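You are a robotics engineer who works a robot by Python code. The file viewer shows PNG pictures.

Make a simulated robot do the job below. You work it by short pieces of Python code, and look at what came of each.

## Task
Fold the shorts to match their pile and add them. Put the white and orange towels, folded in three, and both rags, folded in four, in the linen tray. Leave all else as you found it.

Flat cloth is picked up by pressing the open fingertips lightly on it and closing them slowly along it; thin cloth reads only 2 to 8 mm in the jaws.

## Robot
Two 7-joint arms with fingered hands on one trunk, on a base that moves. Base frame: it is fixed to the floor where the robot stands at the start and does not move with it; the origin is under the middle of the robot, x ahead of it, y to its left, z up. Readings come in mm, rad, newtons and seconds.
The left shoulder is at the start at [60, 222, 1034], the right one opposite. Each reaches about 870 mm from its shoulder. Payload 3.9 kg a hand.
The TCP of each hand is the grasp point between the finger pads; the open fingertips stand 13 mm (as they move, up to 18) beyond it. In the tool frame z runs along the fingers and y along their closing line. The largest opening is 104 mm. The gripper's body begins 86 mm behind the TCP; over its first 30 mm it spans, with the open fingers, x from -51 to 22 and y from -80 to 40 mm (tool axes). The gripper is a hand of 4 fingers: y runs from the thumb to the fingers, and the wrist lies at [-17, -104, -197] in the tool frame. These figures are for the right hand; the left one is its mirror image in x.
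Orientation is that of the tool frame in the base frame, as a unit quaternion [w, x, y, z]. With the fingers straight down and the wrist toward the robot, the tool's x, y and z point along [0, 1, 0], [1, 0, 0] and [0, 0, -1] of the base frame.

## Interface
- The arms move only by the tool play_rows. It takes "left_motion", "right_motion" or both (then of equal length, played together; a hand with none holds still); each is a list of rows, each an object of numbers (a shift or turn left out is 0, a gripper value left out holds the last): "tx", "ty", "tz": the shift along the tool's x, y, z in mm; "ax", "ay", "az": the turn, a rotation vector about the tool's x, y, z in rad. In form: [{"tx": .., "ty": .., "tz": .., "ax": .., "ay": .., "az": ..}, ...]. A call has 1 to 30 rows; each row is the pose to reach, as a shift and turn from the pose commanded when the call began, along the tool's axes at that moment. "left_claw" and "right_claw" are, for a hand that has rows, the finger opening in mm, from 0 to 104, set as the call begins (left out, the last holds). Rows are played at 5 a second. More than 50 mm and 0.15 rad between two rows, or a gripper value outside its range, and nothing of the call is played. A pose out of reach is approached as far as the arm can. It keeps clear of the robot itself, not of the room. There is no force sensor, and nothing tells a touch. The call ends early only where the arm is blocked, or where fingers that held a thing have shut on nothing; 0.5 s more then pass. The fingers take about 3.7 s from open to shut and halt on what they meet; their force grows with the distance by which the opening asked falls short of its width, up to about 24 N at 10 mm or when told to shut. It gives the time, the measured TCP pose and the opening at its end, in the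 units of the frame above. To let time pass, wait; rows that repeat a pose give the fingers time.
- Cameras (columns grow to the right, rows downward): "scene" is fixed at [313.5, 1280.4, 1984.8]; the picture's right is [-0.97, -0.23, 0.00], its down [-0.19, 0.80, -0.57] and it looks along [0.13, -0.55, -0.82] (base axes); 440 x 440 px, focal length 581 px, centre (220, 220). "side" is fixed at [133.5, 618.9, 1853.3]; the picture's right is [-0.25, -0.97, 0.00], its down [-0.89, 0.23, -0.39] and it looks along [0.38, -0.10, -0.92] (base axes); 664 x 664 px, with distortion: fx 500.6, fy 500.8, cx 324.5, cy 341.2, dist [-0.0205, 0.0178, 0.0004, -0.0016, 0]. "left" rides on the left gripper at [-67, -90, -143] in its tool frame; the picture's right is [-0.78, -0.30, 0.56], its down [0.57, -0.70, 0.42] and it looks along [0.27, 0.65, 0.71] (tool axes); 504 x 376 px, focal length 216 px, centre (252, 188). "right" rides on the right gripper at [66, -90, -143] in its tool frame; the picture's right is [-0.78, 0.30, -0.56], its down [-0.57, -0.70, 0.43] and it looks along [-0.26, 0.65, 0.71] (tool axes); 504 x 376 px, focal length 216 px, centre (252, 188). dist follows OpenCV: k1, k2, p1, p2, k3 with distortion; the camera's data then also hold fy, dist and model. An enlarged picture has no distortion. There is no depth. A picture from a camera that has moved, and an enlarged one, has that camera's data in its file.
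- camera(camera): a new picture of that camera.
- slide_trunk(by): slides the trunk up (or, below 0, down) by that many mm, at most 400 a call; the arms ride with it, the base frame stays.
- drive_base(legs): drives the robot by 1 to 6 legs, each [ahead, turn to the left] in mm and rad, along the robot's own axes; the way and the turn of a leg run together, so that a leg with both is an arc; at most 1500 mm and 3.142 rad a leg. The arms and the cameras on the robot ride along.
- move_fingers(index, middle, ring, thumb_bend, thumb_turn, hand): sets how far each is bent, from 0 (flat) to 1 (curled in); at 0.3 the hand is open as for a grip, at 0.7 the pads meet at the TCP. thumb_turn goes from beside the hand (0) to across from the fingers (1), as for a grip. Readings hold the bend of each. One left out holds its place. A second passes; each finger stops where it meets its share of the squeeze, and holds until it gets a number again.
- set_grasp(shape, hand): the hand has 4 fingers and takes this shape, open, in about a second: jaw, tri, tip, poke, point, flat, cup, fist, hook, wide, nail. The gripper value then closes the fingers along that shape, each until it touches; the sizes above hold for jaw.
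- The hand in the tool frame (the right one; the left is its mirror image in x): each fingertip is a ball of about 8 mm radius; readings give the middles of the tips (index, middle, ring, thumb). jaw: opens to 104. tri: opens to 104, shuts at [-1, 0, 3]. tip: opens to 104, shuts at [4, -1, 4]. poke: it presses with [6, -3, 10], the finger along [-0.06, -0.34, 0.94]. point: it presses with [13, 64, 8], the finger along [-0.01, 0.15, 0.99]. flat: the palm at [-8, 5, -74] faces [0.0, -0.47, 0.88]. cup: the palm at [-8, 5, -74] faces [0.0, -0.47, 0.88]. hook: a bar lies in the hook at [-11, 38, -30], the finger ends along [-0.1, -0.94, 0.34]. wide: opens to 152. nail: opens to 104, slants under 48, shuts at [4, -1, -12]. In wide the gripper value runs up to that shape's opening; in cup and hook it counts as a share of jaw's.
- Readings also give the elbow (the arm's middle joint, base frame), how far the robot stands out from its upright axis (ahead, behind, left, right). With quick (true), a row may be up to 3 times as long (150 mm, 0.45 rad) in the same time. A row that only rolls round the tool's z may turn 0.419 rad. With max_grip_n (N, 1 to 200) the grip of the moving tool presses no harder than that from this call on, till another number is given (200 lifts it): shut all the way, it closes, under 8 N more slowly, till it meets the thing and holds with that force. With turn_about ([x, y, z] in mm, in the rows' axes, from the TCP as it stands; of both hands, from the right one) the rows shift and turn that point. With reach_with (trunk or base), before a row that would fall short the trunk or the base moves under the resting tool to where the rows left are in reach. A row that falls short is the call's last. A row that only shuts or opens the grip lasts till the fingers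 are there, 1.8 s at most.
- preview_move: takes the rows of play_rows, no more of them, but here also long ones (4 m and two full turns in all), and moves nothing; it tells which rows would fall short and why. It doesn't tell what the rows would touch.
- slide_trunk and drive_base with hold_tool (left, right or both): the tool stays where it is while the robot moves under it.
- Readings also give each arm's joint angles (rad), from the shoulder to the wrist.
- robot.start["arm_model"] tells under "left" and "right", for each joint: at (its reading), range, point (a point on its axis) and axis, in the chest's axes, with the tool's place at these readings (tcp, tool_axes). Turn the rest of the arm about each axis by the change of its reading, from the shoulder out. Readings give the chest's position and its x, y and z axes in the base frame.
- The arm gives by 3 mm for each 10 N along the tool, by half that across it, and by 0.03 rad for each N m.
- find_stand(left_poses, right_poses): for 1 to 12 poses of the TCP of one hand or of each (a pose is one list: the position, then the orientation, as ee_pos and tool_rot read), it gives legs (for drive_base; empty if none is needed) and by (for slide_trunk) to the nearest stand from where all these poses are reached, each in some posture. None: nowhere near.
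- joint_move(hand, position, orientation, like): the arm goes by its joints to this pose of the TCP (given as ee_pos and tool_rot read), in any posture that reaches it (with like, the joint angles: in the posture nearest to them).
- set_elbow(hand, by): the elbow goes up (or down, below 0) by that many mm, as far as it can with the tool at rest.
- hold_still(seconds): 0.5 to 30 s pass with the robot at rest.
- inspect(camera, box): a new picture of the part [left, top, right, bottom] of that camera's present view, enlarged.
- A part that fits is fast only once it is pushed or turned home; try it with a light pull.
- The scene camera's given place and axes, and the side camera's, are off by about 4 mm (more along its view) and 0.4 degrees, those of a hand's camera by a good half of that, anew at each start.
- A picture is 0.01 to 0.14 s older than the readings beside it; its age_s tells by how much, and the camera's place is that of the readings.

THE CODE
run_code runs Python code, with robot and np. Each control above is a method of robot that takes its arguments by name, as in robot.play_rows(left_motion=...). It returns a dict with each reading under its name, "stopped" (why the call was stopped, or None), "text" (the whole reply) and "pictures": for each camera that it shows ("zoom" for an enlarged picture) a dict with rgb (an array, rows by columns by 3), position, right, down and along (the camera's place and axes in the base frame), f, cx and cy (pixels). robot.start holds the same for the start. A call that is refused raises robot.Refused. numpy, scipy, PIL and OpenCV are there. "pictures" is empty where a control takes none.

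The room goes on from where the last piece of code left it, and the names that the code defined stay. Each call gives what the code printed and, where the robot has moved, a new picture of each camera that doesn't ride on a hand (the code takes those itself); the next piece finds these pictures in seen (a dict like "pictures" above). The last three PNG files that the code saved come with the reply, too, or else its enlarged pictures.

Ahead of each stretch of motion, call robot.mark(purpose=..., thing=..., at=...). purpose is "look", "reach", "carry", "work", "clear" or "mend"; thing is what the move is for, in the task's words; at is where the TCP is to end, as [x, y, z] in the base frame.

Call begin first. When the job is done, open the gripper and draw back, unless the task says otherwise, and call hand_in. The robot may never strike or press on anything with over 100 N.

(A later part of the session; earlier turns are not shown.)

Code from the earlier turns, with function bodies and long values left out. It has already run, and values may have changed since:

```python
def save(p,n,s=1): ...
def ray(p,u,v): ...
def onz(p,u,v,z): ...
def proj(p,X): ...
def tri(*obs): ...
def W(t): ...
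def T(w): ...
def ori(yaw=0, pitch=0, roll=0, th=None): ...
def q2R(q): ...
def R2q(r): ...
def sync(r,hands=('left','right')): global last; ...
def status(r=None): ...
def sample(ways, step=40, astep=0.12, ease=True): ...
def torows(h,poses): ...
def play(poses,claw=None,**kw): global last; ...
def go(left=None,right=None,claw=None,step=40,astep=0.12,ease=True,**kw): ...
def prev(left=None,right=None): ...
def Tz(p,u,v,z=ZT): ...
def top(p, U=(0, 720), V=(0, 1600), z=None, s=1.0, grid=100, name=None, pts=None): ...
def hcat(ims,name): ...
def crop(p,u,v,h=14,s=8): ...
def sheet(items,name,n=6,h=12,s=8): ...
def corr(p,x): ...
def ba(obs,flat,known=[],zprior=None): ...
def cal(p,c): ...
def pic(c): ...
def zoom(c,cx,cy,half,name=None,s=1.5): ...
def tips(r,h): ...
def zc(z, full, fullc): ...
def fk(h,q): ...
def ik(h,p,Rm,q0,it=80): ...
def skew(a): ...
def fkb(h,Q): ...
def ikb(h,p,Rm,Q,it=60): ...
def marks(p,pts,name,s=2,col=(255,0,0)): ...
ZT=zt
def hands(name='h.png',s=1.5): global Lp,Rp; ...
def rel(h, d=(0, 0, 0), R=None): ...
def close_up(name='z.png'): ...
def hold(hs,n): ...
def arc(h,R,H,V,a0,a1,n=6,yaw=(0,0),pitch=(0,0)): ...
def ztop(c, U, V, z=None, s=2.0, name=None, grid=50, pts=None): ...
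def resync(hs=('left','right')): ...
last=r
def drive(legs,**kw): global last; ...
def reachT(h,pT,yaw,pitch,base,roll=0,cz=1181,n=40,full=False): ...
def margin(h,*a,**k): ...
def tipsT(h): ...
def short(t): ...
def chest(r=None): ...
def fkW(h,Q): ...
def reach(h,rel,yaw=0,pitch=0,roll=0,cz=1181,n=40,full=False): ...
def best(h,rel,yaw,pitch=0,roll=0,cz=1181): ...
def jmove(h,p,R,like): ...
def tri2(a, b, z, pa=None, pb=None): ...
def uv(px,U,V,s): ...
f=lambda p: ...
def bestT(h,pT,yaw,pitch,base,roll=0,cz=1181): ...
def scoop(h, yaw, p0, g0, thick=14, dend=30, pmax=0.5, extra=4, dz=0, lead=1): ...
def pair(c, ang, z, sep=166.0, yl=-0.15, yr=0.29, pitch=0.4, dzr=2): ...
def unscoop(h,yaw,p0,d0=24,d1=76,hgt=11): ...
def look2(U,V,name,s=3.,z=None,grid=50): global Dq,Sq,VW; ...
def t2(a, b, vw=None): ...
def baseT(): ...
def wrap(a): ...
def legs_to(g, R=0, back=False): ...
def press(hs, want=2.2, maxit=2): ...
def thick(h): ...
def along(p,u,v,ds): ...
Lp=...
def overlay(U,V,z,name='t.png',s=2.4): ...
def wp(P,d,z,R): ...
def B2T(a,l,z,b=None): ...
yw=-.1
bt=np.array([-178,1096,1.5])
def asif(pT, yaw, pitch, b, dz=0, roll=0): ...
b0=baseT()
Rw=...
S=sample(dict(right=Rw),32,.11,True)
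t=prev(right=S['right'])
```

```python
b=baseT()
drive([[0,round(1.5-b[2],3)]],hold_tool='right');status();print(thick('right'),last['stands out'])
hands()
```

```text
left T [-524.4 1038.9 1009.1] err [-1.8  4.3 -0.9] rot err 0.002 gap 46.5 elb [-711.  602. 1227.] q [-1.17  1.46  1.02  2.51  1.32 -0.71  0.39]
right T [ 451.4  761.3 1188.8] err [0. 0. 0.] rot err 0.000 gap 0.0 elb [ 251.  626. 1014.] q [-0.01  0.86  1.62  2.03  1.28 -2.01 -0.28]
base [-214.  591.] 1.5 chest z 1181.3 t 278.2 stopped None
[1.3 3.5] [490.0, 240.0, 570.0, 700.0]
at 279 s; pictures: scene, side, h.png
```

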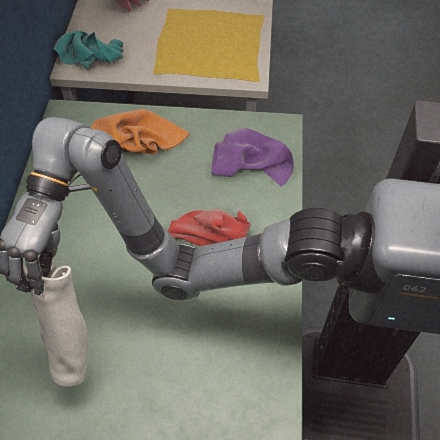

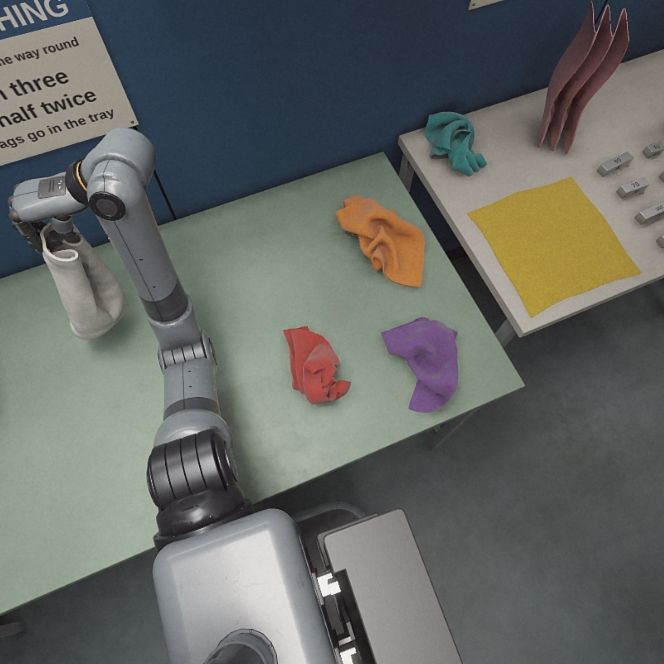

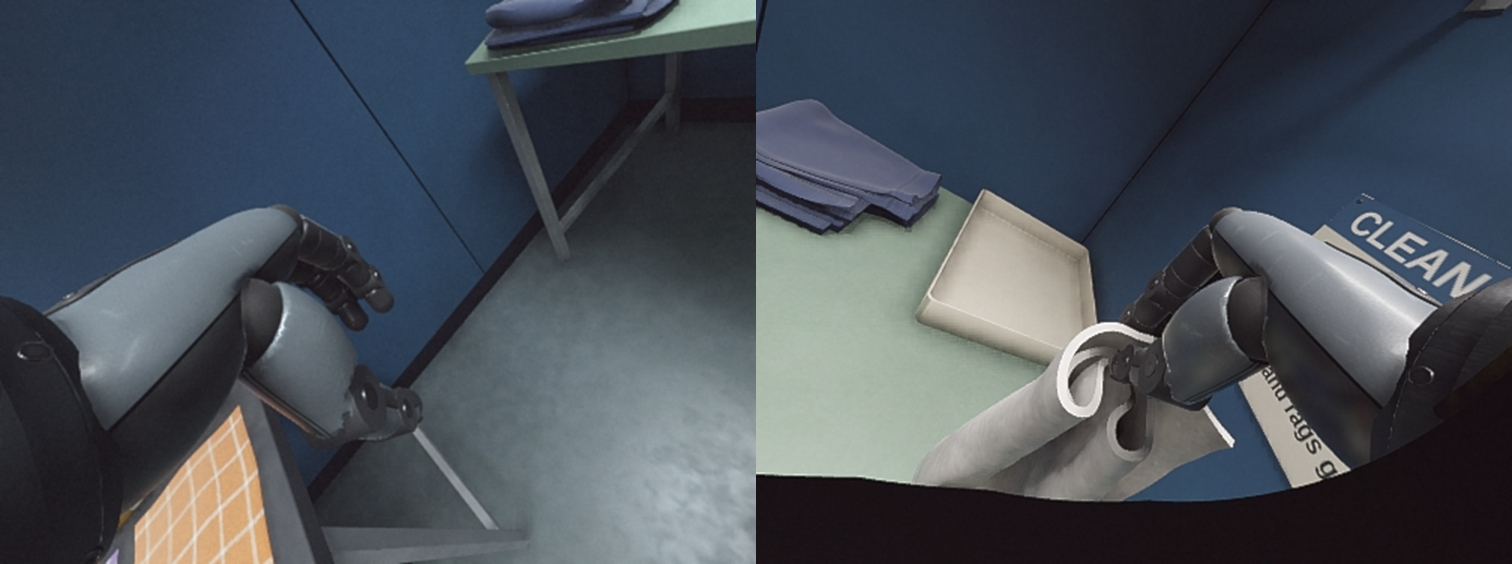

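```python
for px in((562,258),(500,283),(440,350),(410,388),(320,497),(632,122),(527,543)):
    print(px,Tz(Lp,np.array(px)/1.5,0).round(0))
```

```text
Traceback (most recent call last):
  File "code106", line 2, in <module>
    print(px,Tz(Lp,np.array(px)/1.5,0).round(0))
             ~~^^^^^^^^^^^^^^^^^^^^^^^
  File "code6", line 2, in Tz
    def Tz(p,u,v,z=ZT): return T(onz(p,u,v,z)).round(0)
                                 ~~~^^^^^^^^^
  File "code2", line 13, in onz
    o,d=ray(p,u,v); return o+d*(z-o[2])/d[2]
        ~~~^^^^^^^
  File "code2", line 10, in ray
    d=x*np.array(p['right'])+y*np.array(p['down'])+np.array(p['along'])
      ~^~~~~~~~~~~~~~~~~~~~~
ValueError: operands could not be broadcast together with shapes (2,) (3,)
at 279 s; pictures: none, as the robot has not moved
```

```python
for px in((562,258),(500,283),(440,350),(410,388),(320,497),(632,122),(527,543)):
    print(px,Tz(Lp,px[0]/1.5,px[1]/1.5,0))
```

```text
(562, 258) [  36. 1534.    0.]
(500, 283) [-159. 1672.    0.]
(440, 350) [-525. 1690.    0.]
(410, 388) [-722. 1686.    0.]
(320, 497) [-1292.  1687.     0.]
(632, 122) [ 703. 1673.    0.]
(527, 543) [-766. 1098.    0.]
at 279 s; pictures: none, as the robot has not moved
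```

```python
drive([[480,0]]);status();print(thick('right'))
hands()
top(Rp,(300,740),(1020,1600),879,1.6,50,'t.png')
```

```text
left T [-491.6 1518.9 1008.6] err [-3.7  6.8 -1.4] rot err 0.001 gap 46.5 elb [-678. 1081. 1227.] q [-1.17  1.46  1.02  2.51  1.32 -0.71  0.39]
right T [ 484.9 1243.2 1188.6] err [-1.8  1.5 -0.2] rot err 0.003 gap 0.0 elb [ 285. 1107. 1014.] q [-0.01  0.86  1.62  2.03  1.28 -2.01 -0.28]
base [-178. 1070.] 1.503 chest z 1181.4 t 282.1 stopped None
[1.3 3.5]
at 283 s; pictures: scene, side, h.png, t.png
```

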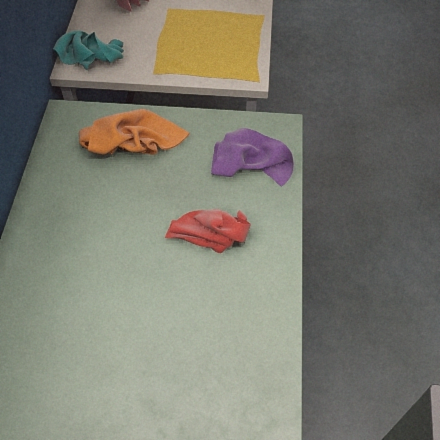

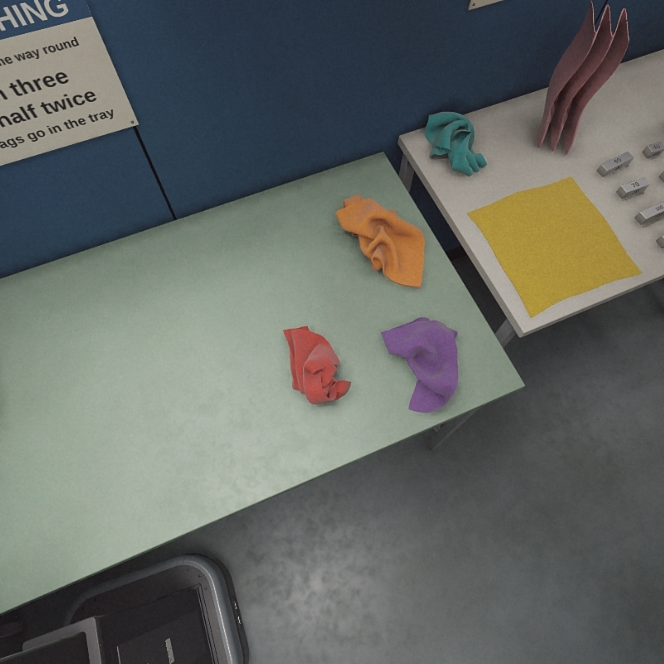

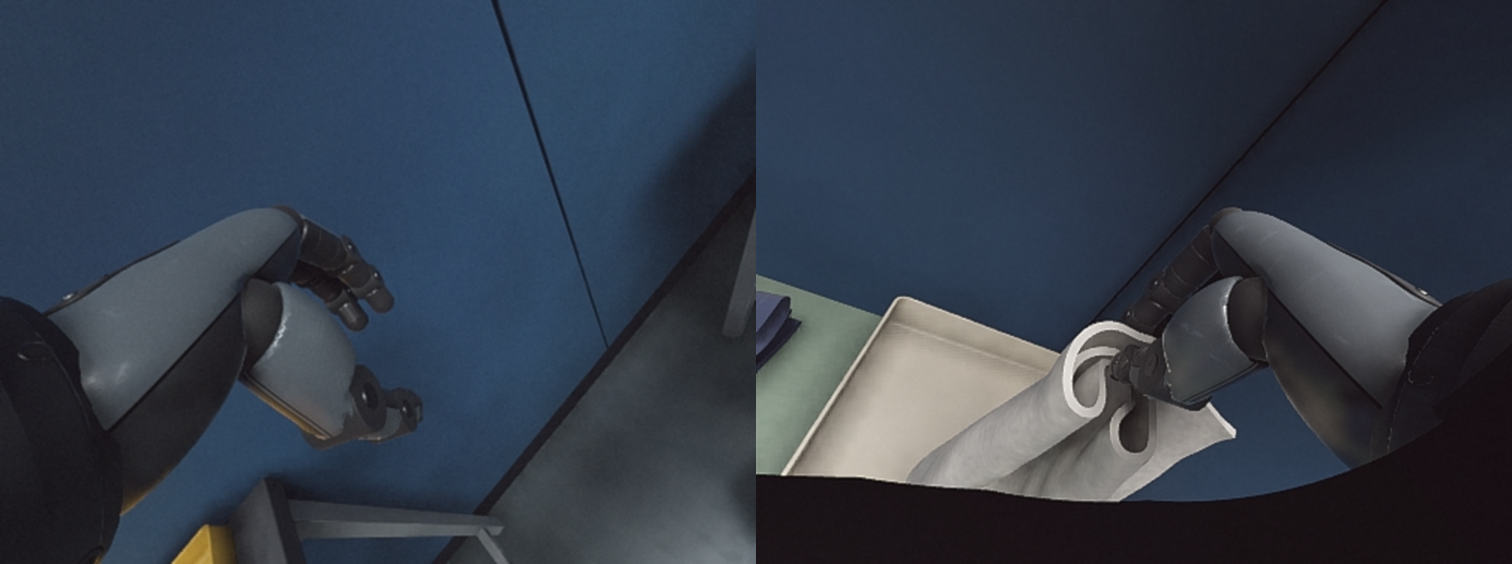

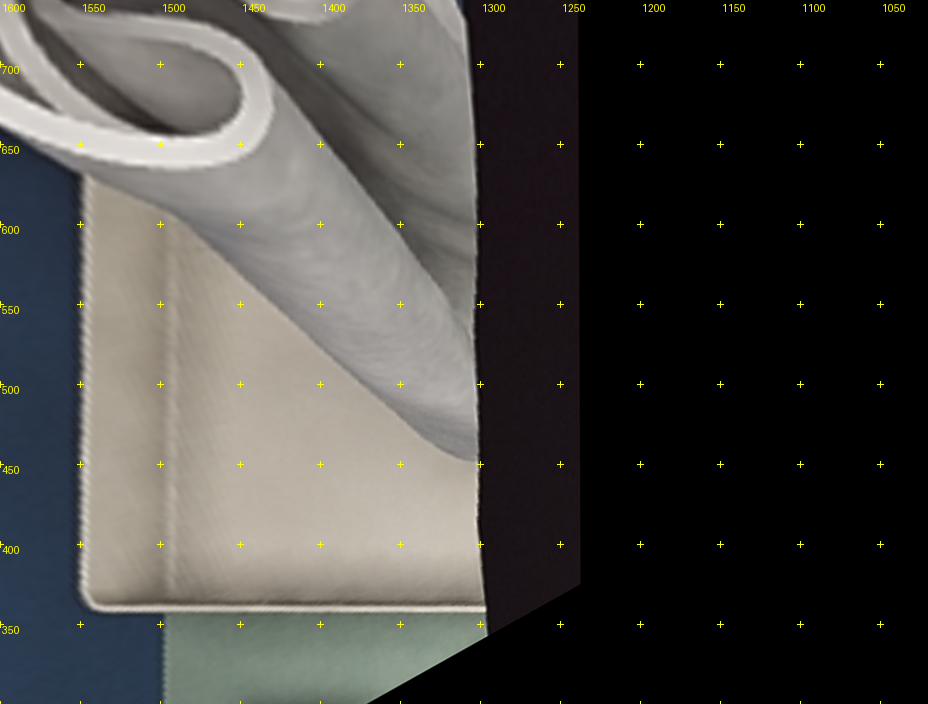

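```python
sd=cal(pic('side'),'side');sc=cal(pic('scene'),'scene')
for z in(900,920,940):
    print(z,'side',[Tz(sd,*p,z)[:2] for p in((84.6,341),(71,329),(110,325),(127,308))],'scene',[Tz(sc,*p,z)[:2] for p in((68,387),(52,376),(86,376))])
Y=1.57
Rw=[(W([590,1440,1185]),ori(Y,.42)),(W([610,1490,1150]),ori(Y,.42)),(W([610,1495,1105]),ori(Y,.42)),(W([610,1440,1070]),ori(Y,.42)),(W([610,1330,960]),ori(Y,.42)),(W([610,1240,850]),ori(Y,.42))]
print(short(prev(right=Rw)))
```

```text
900 side [array([428., 822.]), array([467., 842.]), array([444., 764.]), array([469., 721.])] scene [array([442., 832.]), array([478., 813.]), array([413., 808.])]
920 side [array([416., 816.]), array([454., 836.]), array([432., 759.]), array([456., 717.])] scene [array([437., 838.]), array([471., 820.]), array([408., 815.])]
940 side [array([404., 809.]), array([441., 829.]), array([419., 754.]), array([444., 713.])] scene [array([431., 844.]), array([465., 826.]), array([402., 821.])]
every row is in reach
at 287 s; pictures: scene, side
```

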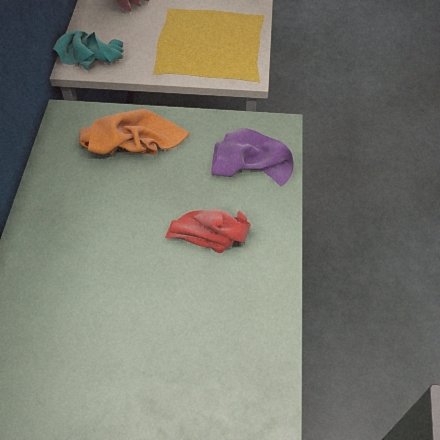

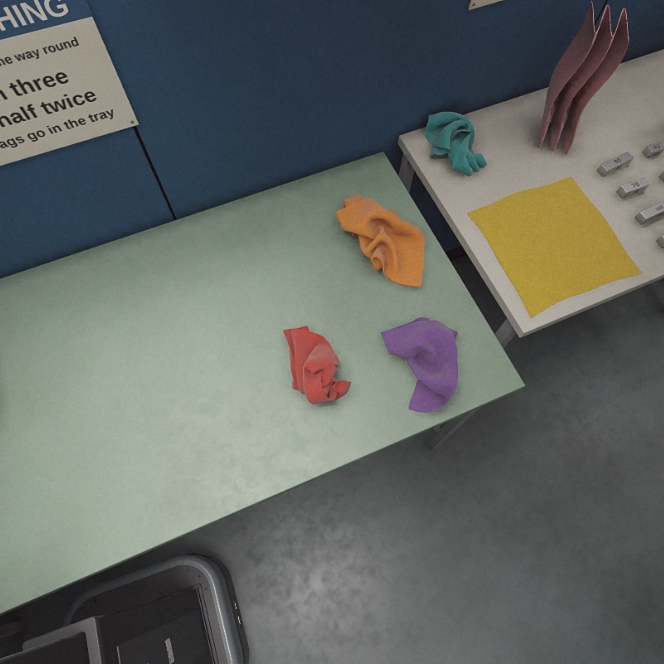

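```python
resync(['right'])
Rw=[(W([470,1420,1185]),ori(1.9,.42)),(W([462,1470,1150]),ori(2.2,.42))]
full=Rw+[(W([460,1495,1105]),ori(2.2,.42)),(W([455,1440,1070]),ori(2.0,.42)),(W([450,1330,960]),ori(1.7,.42)),(W([450,1240,850]),ori(Y,.42))]
t=prev(right=full);print(short(t))
if t.startswith('every'):
    robot.mark(purpose='carry',thing='white towel',at=[float(a) for a in W([450,1240,845])])
    go(right=Rw,step=25,astep=.09);status();print(thick('right'))
    Rp=pic('right');save(Rp,'h.png',2.4)
    top(Rp,(300,740),(1200,1600),850,1.8,50,'t.png')
```

```text
every row is in reach
left T [-491.7 1518.4 1008.9] err [-3.7  6.3 -1.1] rot err 0.001 gap 46.5 elb [-678. 1081. 1227.] q [-1.17  1.46  1.02  2.51  1.32 -0.71  0.39]
right T [ 462.3 1469.3 1149.7] err [ 0.4 -0.6 -0.3] rot err 0.002 gap 0.0 elb [ 330. 1156. 1114.] q [ 0.17  1.24  0.85  1.26  1.84 -1.8  -0.85]
base [-178. 1070.] 1.503 chest z 1181.2 t 290.0 stopped None
[1.4 4. ]
at 291 s; pictures: scene, side, h.png, t.png
```

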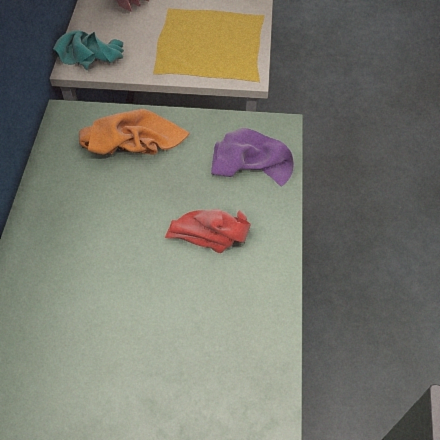

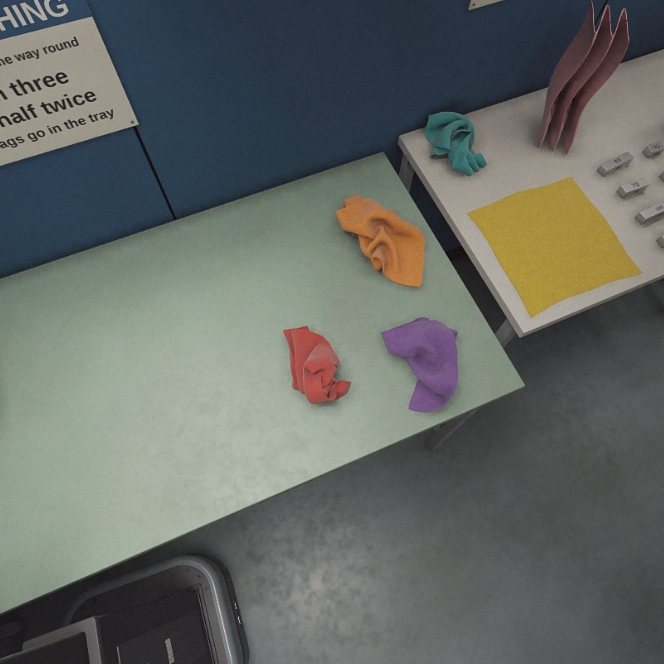

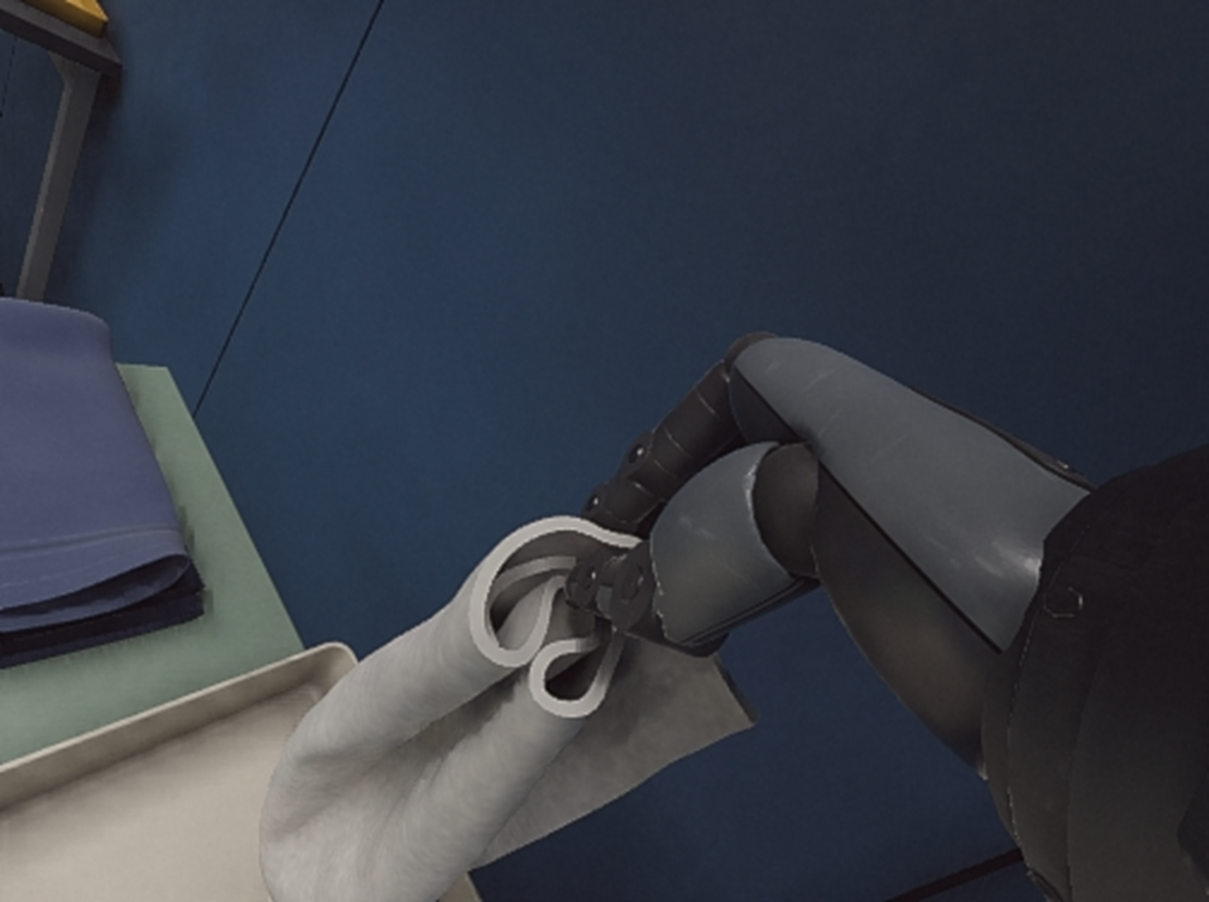

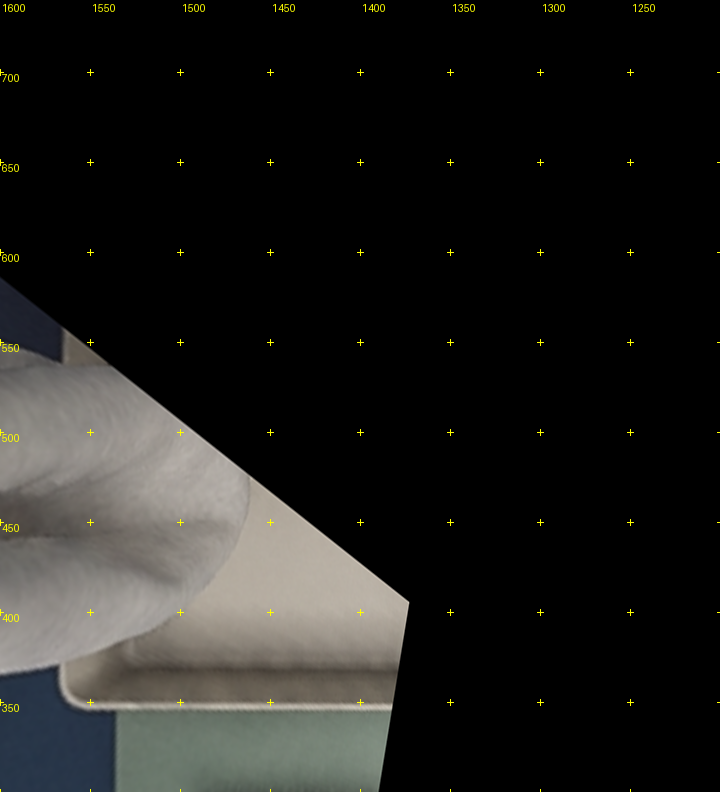

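```python
Rw=[(W([456,1490,1116]),ori(2.2,.42)),(W([455,1458,1090]),ori(2.12,.42)),(W([452,1402,1042]),ori(1.92,.42))]
go(right=Rw,step=18,astep=.06);status();print(thick('right'))
Rp=pic('right');save(Rp,'h.png',2.4)
top(Rp,(300,740),(1200,1600),835,1.8,50,'t.png')
```

```text
left T [-491.6 1518.2 1008.9] err [-3.6  6.1 -1.1] rot err 0.001 gap 46.5 elb [-678. 1081. 1227.] q [-1.17  1.46  1.01  2.51  1.32 -0.71  0.39]
right T [ 452.8 1401.1 1041.5] err [ 0.9 -0.8 -0.5] rot err 0.004 gap 0.0 elb [ 273. 1065. 1009.] q [-0.23  0.83  1.1   1.75  1.68 -1.6  -0.75]
base [-178. 1070.] 1.503 chest z 1181.7 t 295.7 stopped None
[2.1 3.1]
at 296 s; pictures: scene, side, h.png, t.png
```

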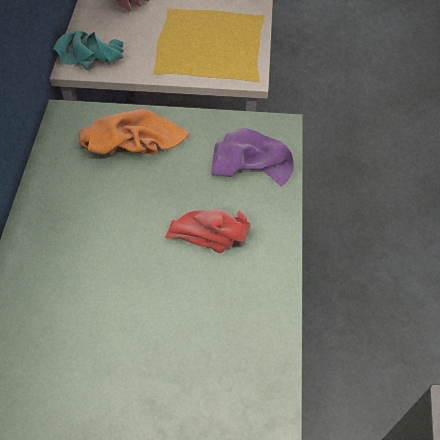

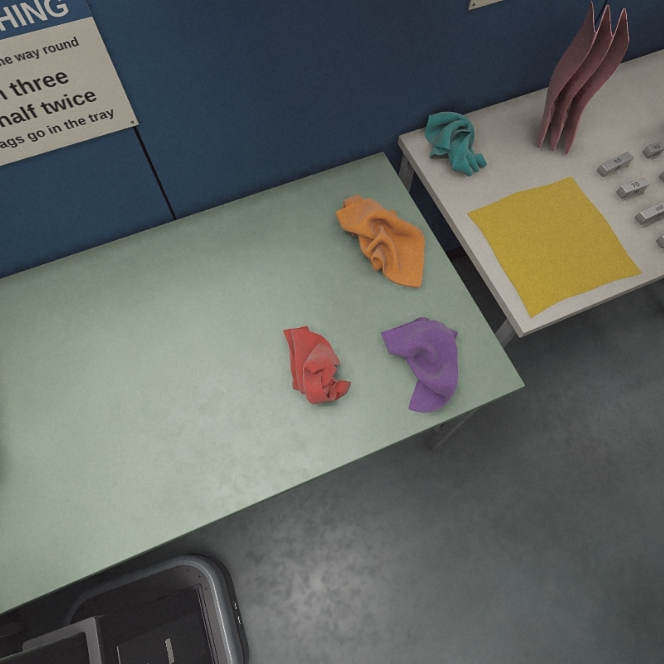

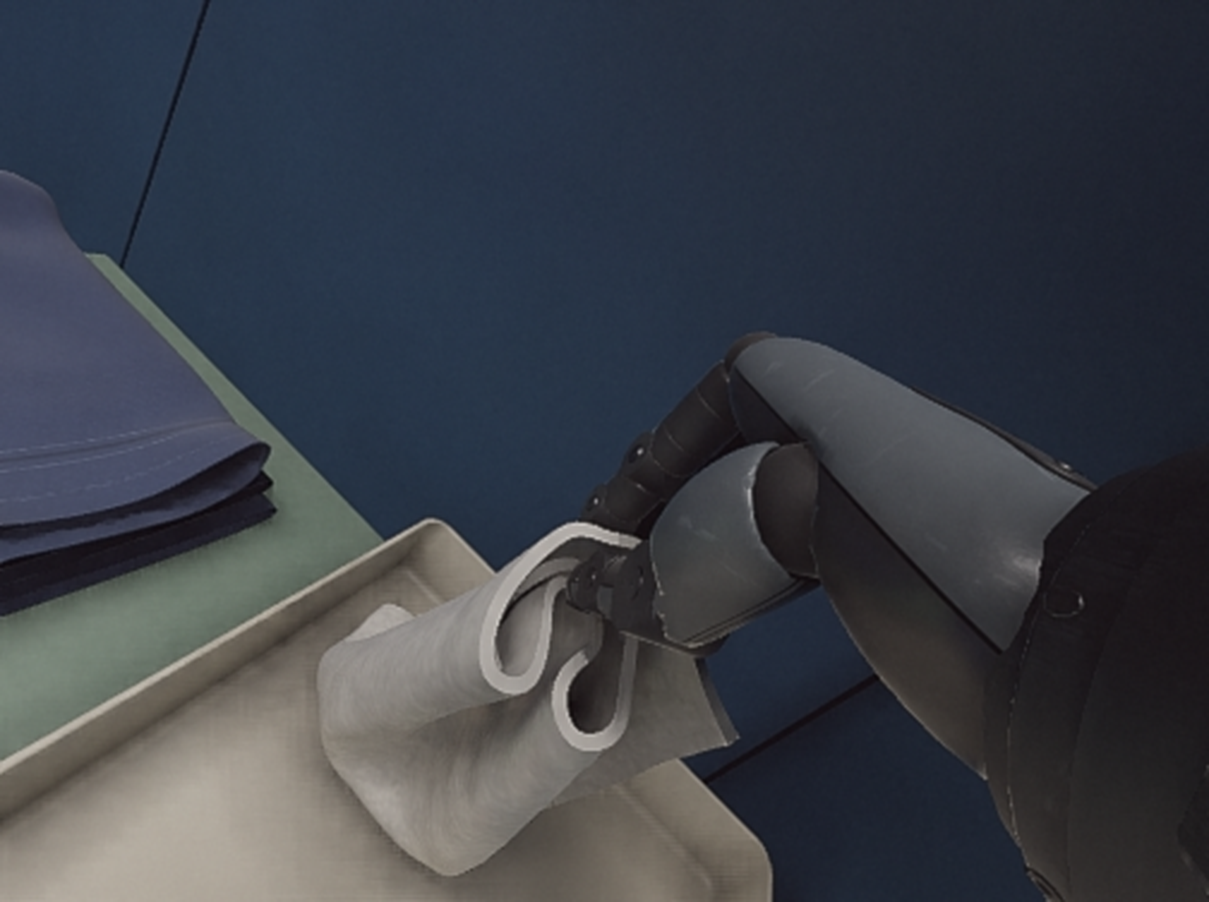

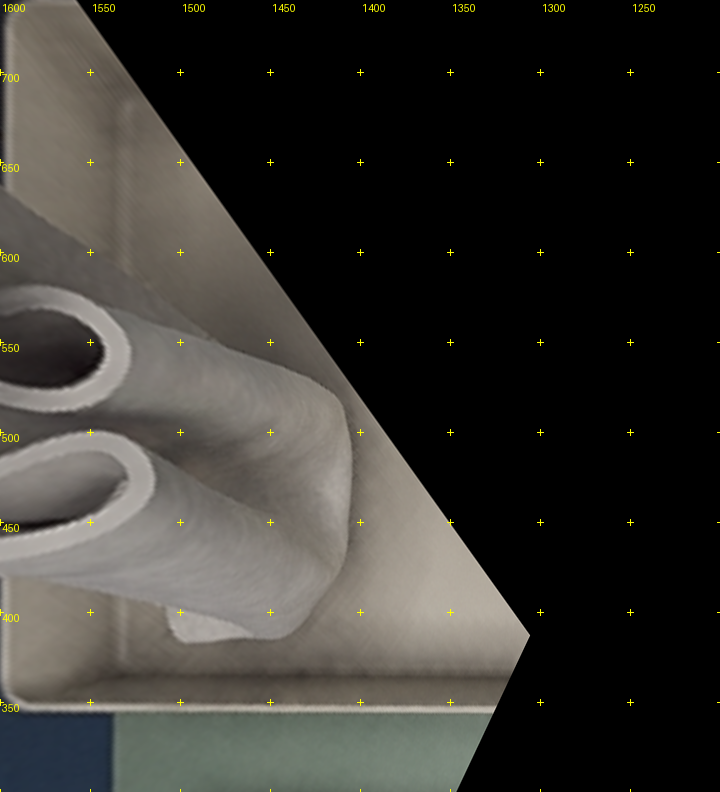

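```python
Rw=[(W([452,1340,985]),ori(1.72,.42)),(W([452,1282,918]),ori(1.6,.42)),(W([452,1250,880]),ori(Y,.42))]
go(right=Rw,step=18,astep=.06);status();print(thick('right'))
Rp=pic('right');save(Rp,'h.png',2.4)
top(Rp,(330,700),(1150,1570),838,1.8,50,'t.png')
```

```text
left T [-491.8 1518.  1008.9] err [-3.7  5.9 -1.1] rot err 0.001 gap 46.5 elb [-678. 1081. 1227.] q [-1.17  1.46  1.01  2.51  1.32 -0.71  0.39]
right T [ 452.5 1249.9  879.6] err [ 0.5 -0.  -0.4] rot err 0.010 gap 0.0 elb [136. 984. 943.] q [-0.49  0.28  1.24  1.93  1.55 -1.44 -1.  ]
base [-178. 1070.] 1.503 chest z 1181.7 t 299.2 stopped None
[2.1 3.1]
at 299 s; pictures: scene, side, h.png, t.png
```

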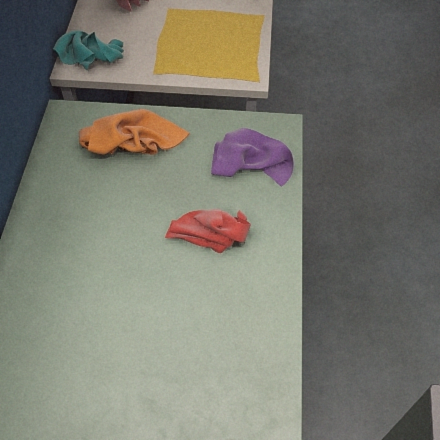

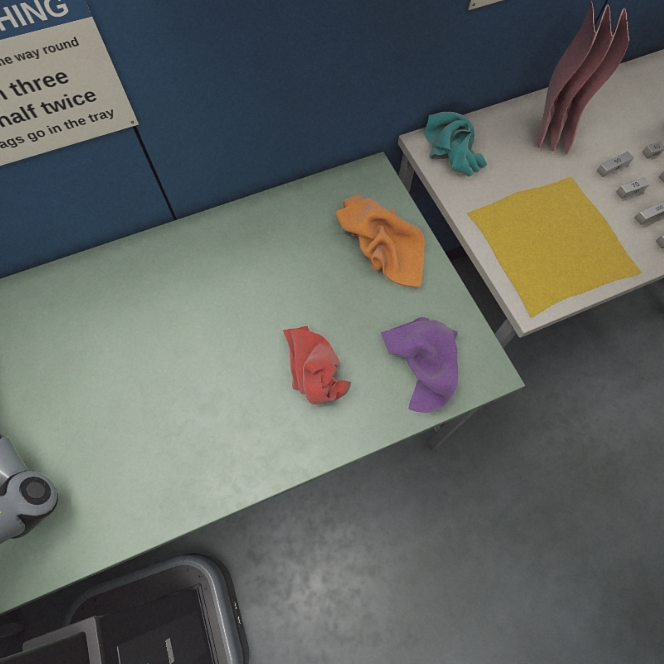

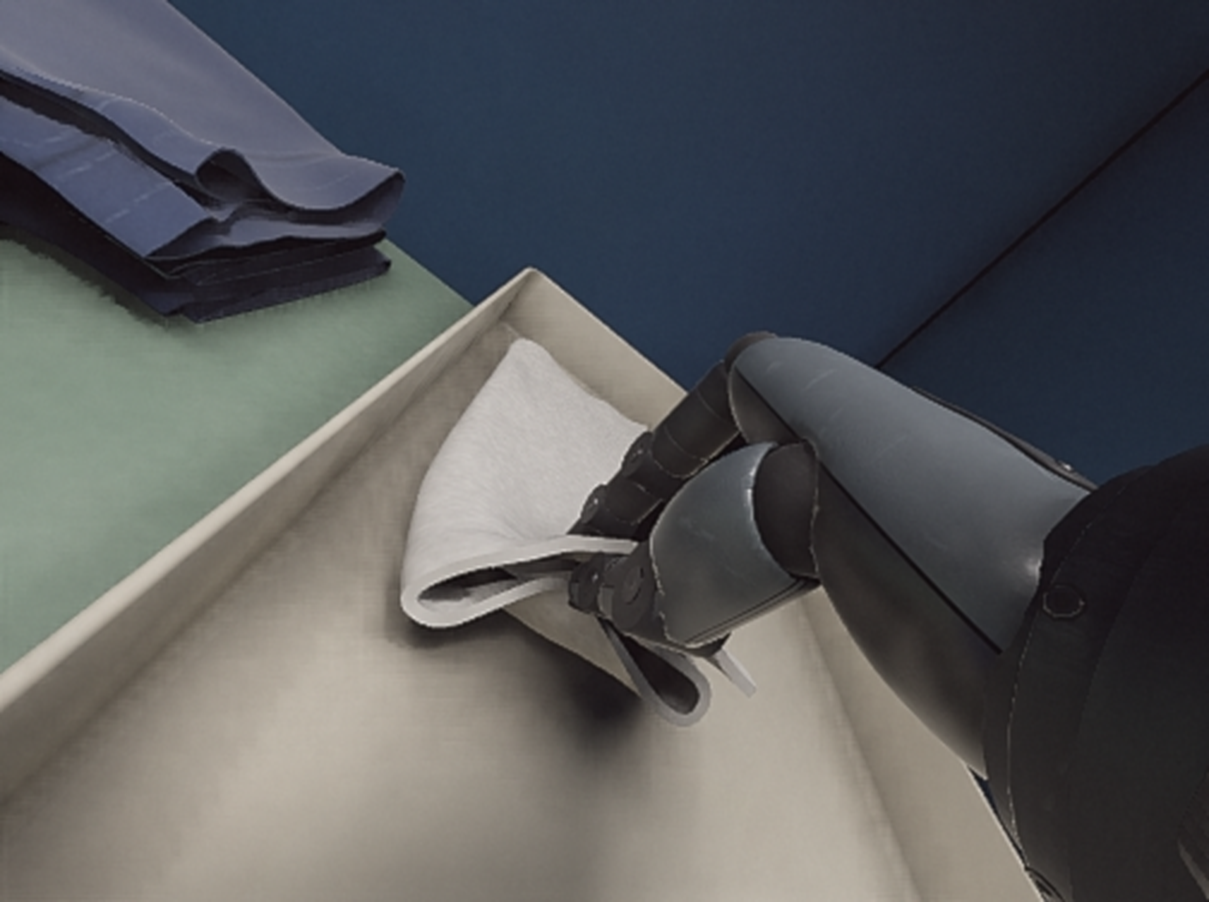

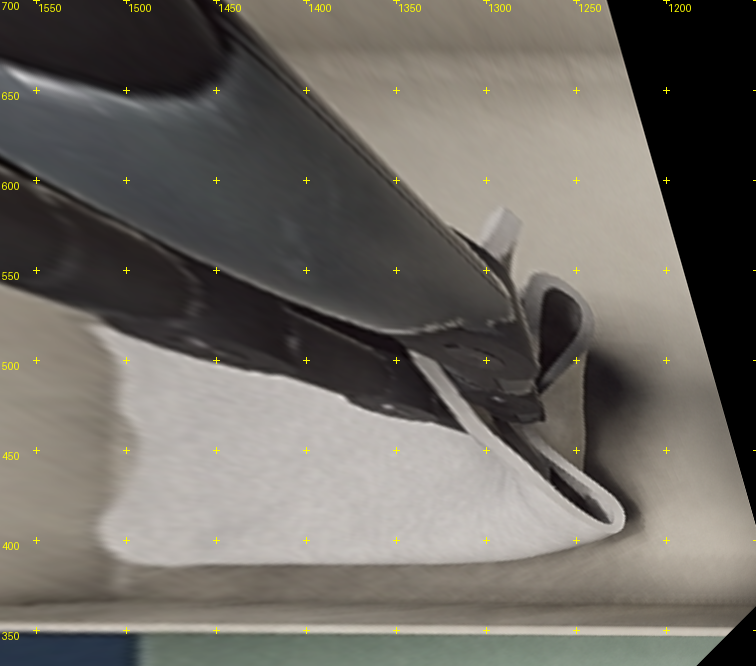

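```python
go(right=[(W([452,1236,866]),ori(Y,.42)),(W([452,1230,853]),ori(Y,.38))],step=14)
robot.mark(purpose='clear',thing='white towel',at=[float(a) for a in W([420,1130,1020])])
play({'right':[(W([452,1230-1.5*i,853+.3*i]),ori(Y,.38-.015*i)) for i in range(1,8)]},dict(right=46))
status()
go(right=[(W([452,1205,875]),ori(Y,.25)),(W([440,1170,1010]),ori(Y,.1))],step=35)
status()
Rp=pic('right');save(Rp,'h.png',2.4)
top(Rp,(330,720),(1050,1570),838,1.8,50,'t.png')
```

```text
left T [-491.9 1518.  1008.9] err [-3.8  5.9 -1.1] rot err 0.001 gap 46.5 elb [-678. 1081. 1227.] q [-1.17  1.46  1.01  2.51  1.32 -0.71  0.39]
right T [ 451.5 1219.6  854.8] err [-0.5  0.  -0.3] rot err 0.005 gap 46.9 elb [135. 969. 951.] q [-0.55  0.29  1.2   1.93  1.46 -1.46 -0.99]
base [-178. 1070.] 1.503 chest z 1181.7 t 301.9 stopped None
left T [-492.  1517.9 1008.8] err [-3.9  5.8 -1.2] rot err 0.001 gap 46.5 elb [-678. 1081. 1227.] q [-1.17  1.46  1.01  2.51  1.32 -0.71  0.39]
right T [ 439.6 1169.1 1009.3] err [-0.3 -0.9 -0.7] rot err 0.004 gap 46.9 elb [ 178.  923. 1013.] q [-0.73  0.51  1.46  2.11  1.64 -1.71 -0.65]
base [-178. 1070.] 1.503 chest z 1181.7 t 303.7 stopped None
at 304 s; pictures: scene, side, h.png, t.png
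```

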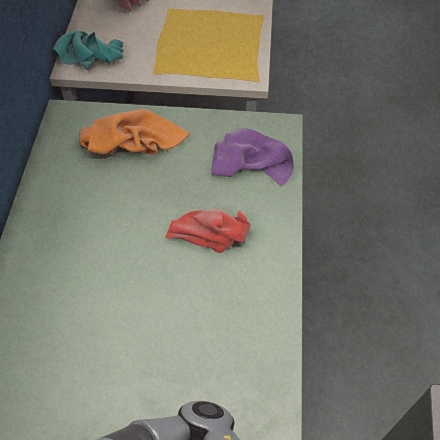

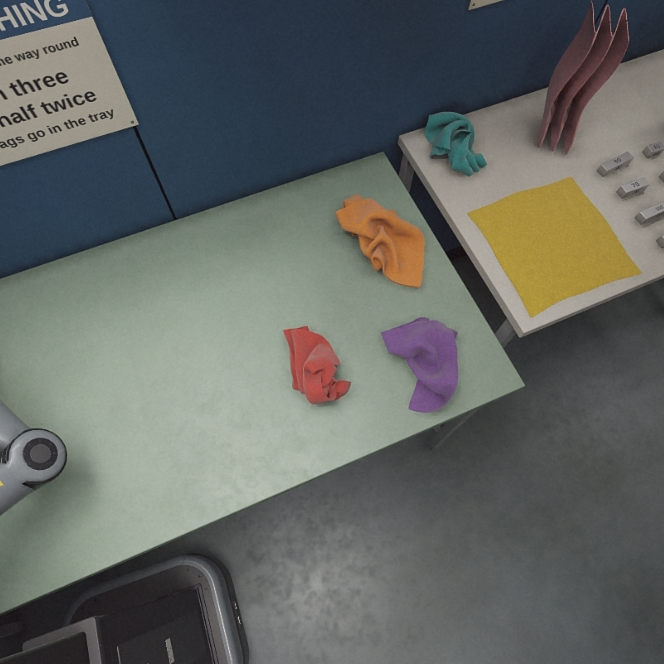

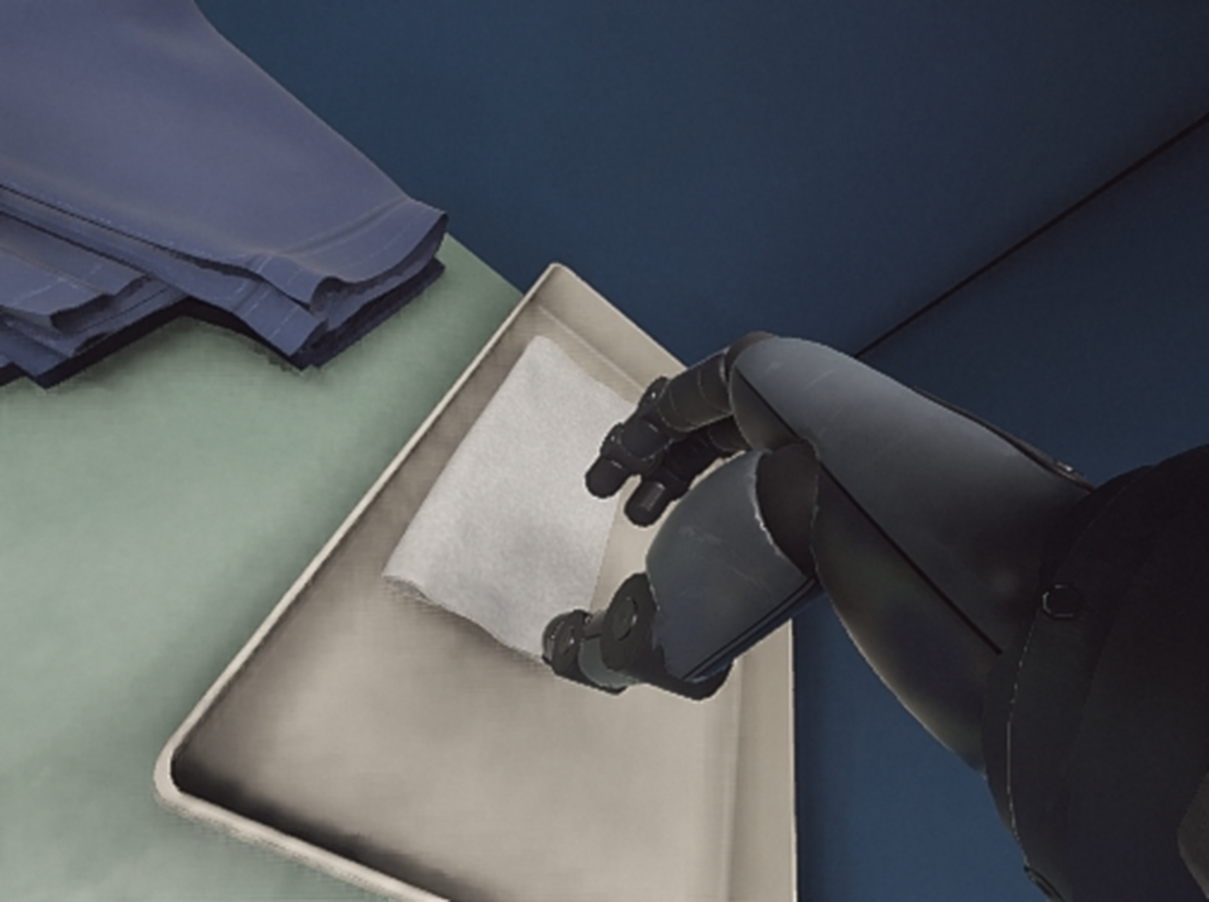

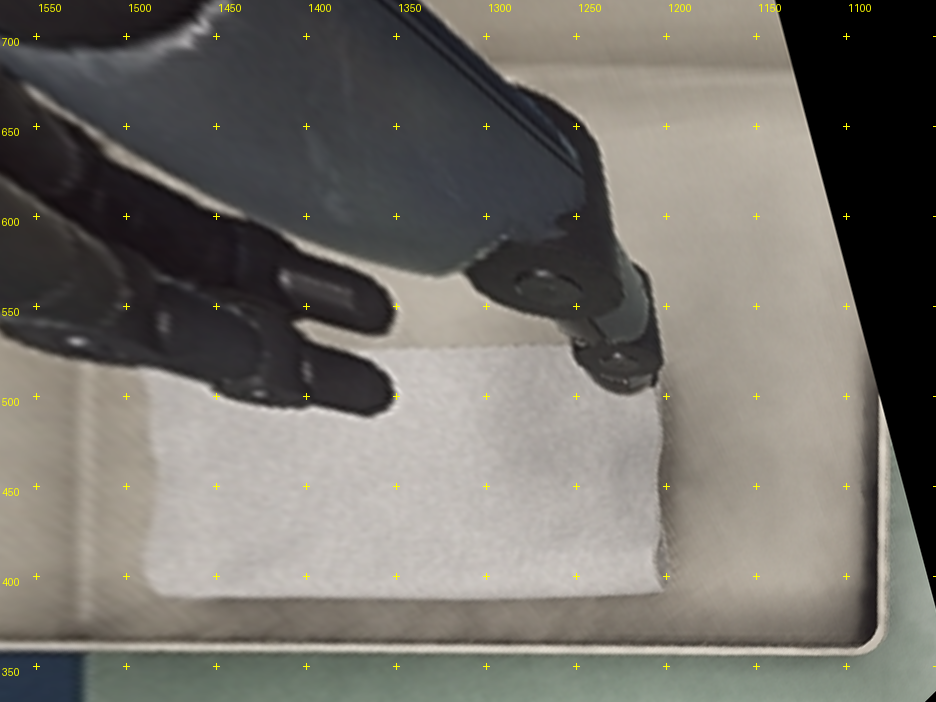

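```python
VWo=look2((270,630),(-10,230),'o.png',3.0,ZT+12)
VWr=look2((100,340),(300,500),'r.png',3.6,ZT+10)
VWp=look2((0,250),(50,280),'p.png',3.2,ZT+10)
```

```text
at 304 s; pictures: o.png, r.png, p.png
```

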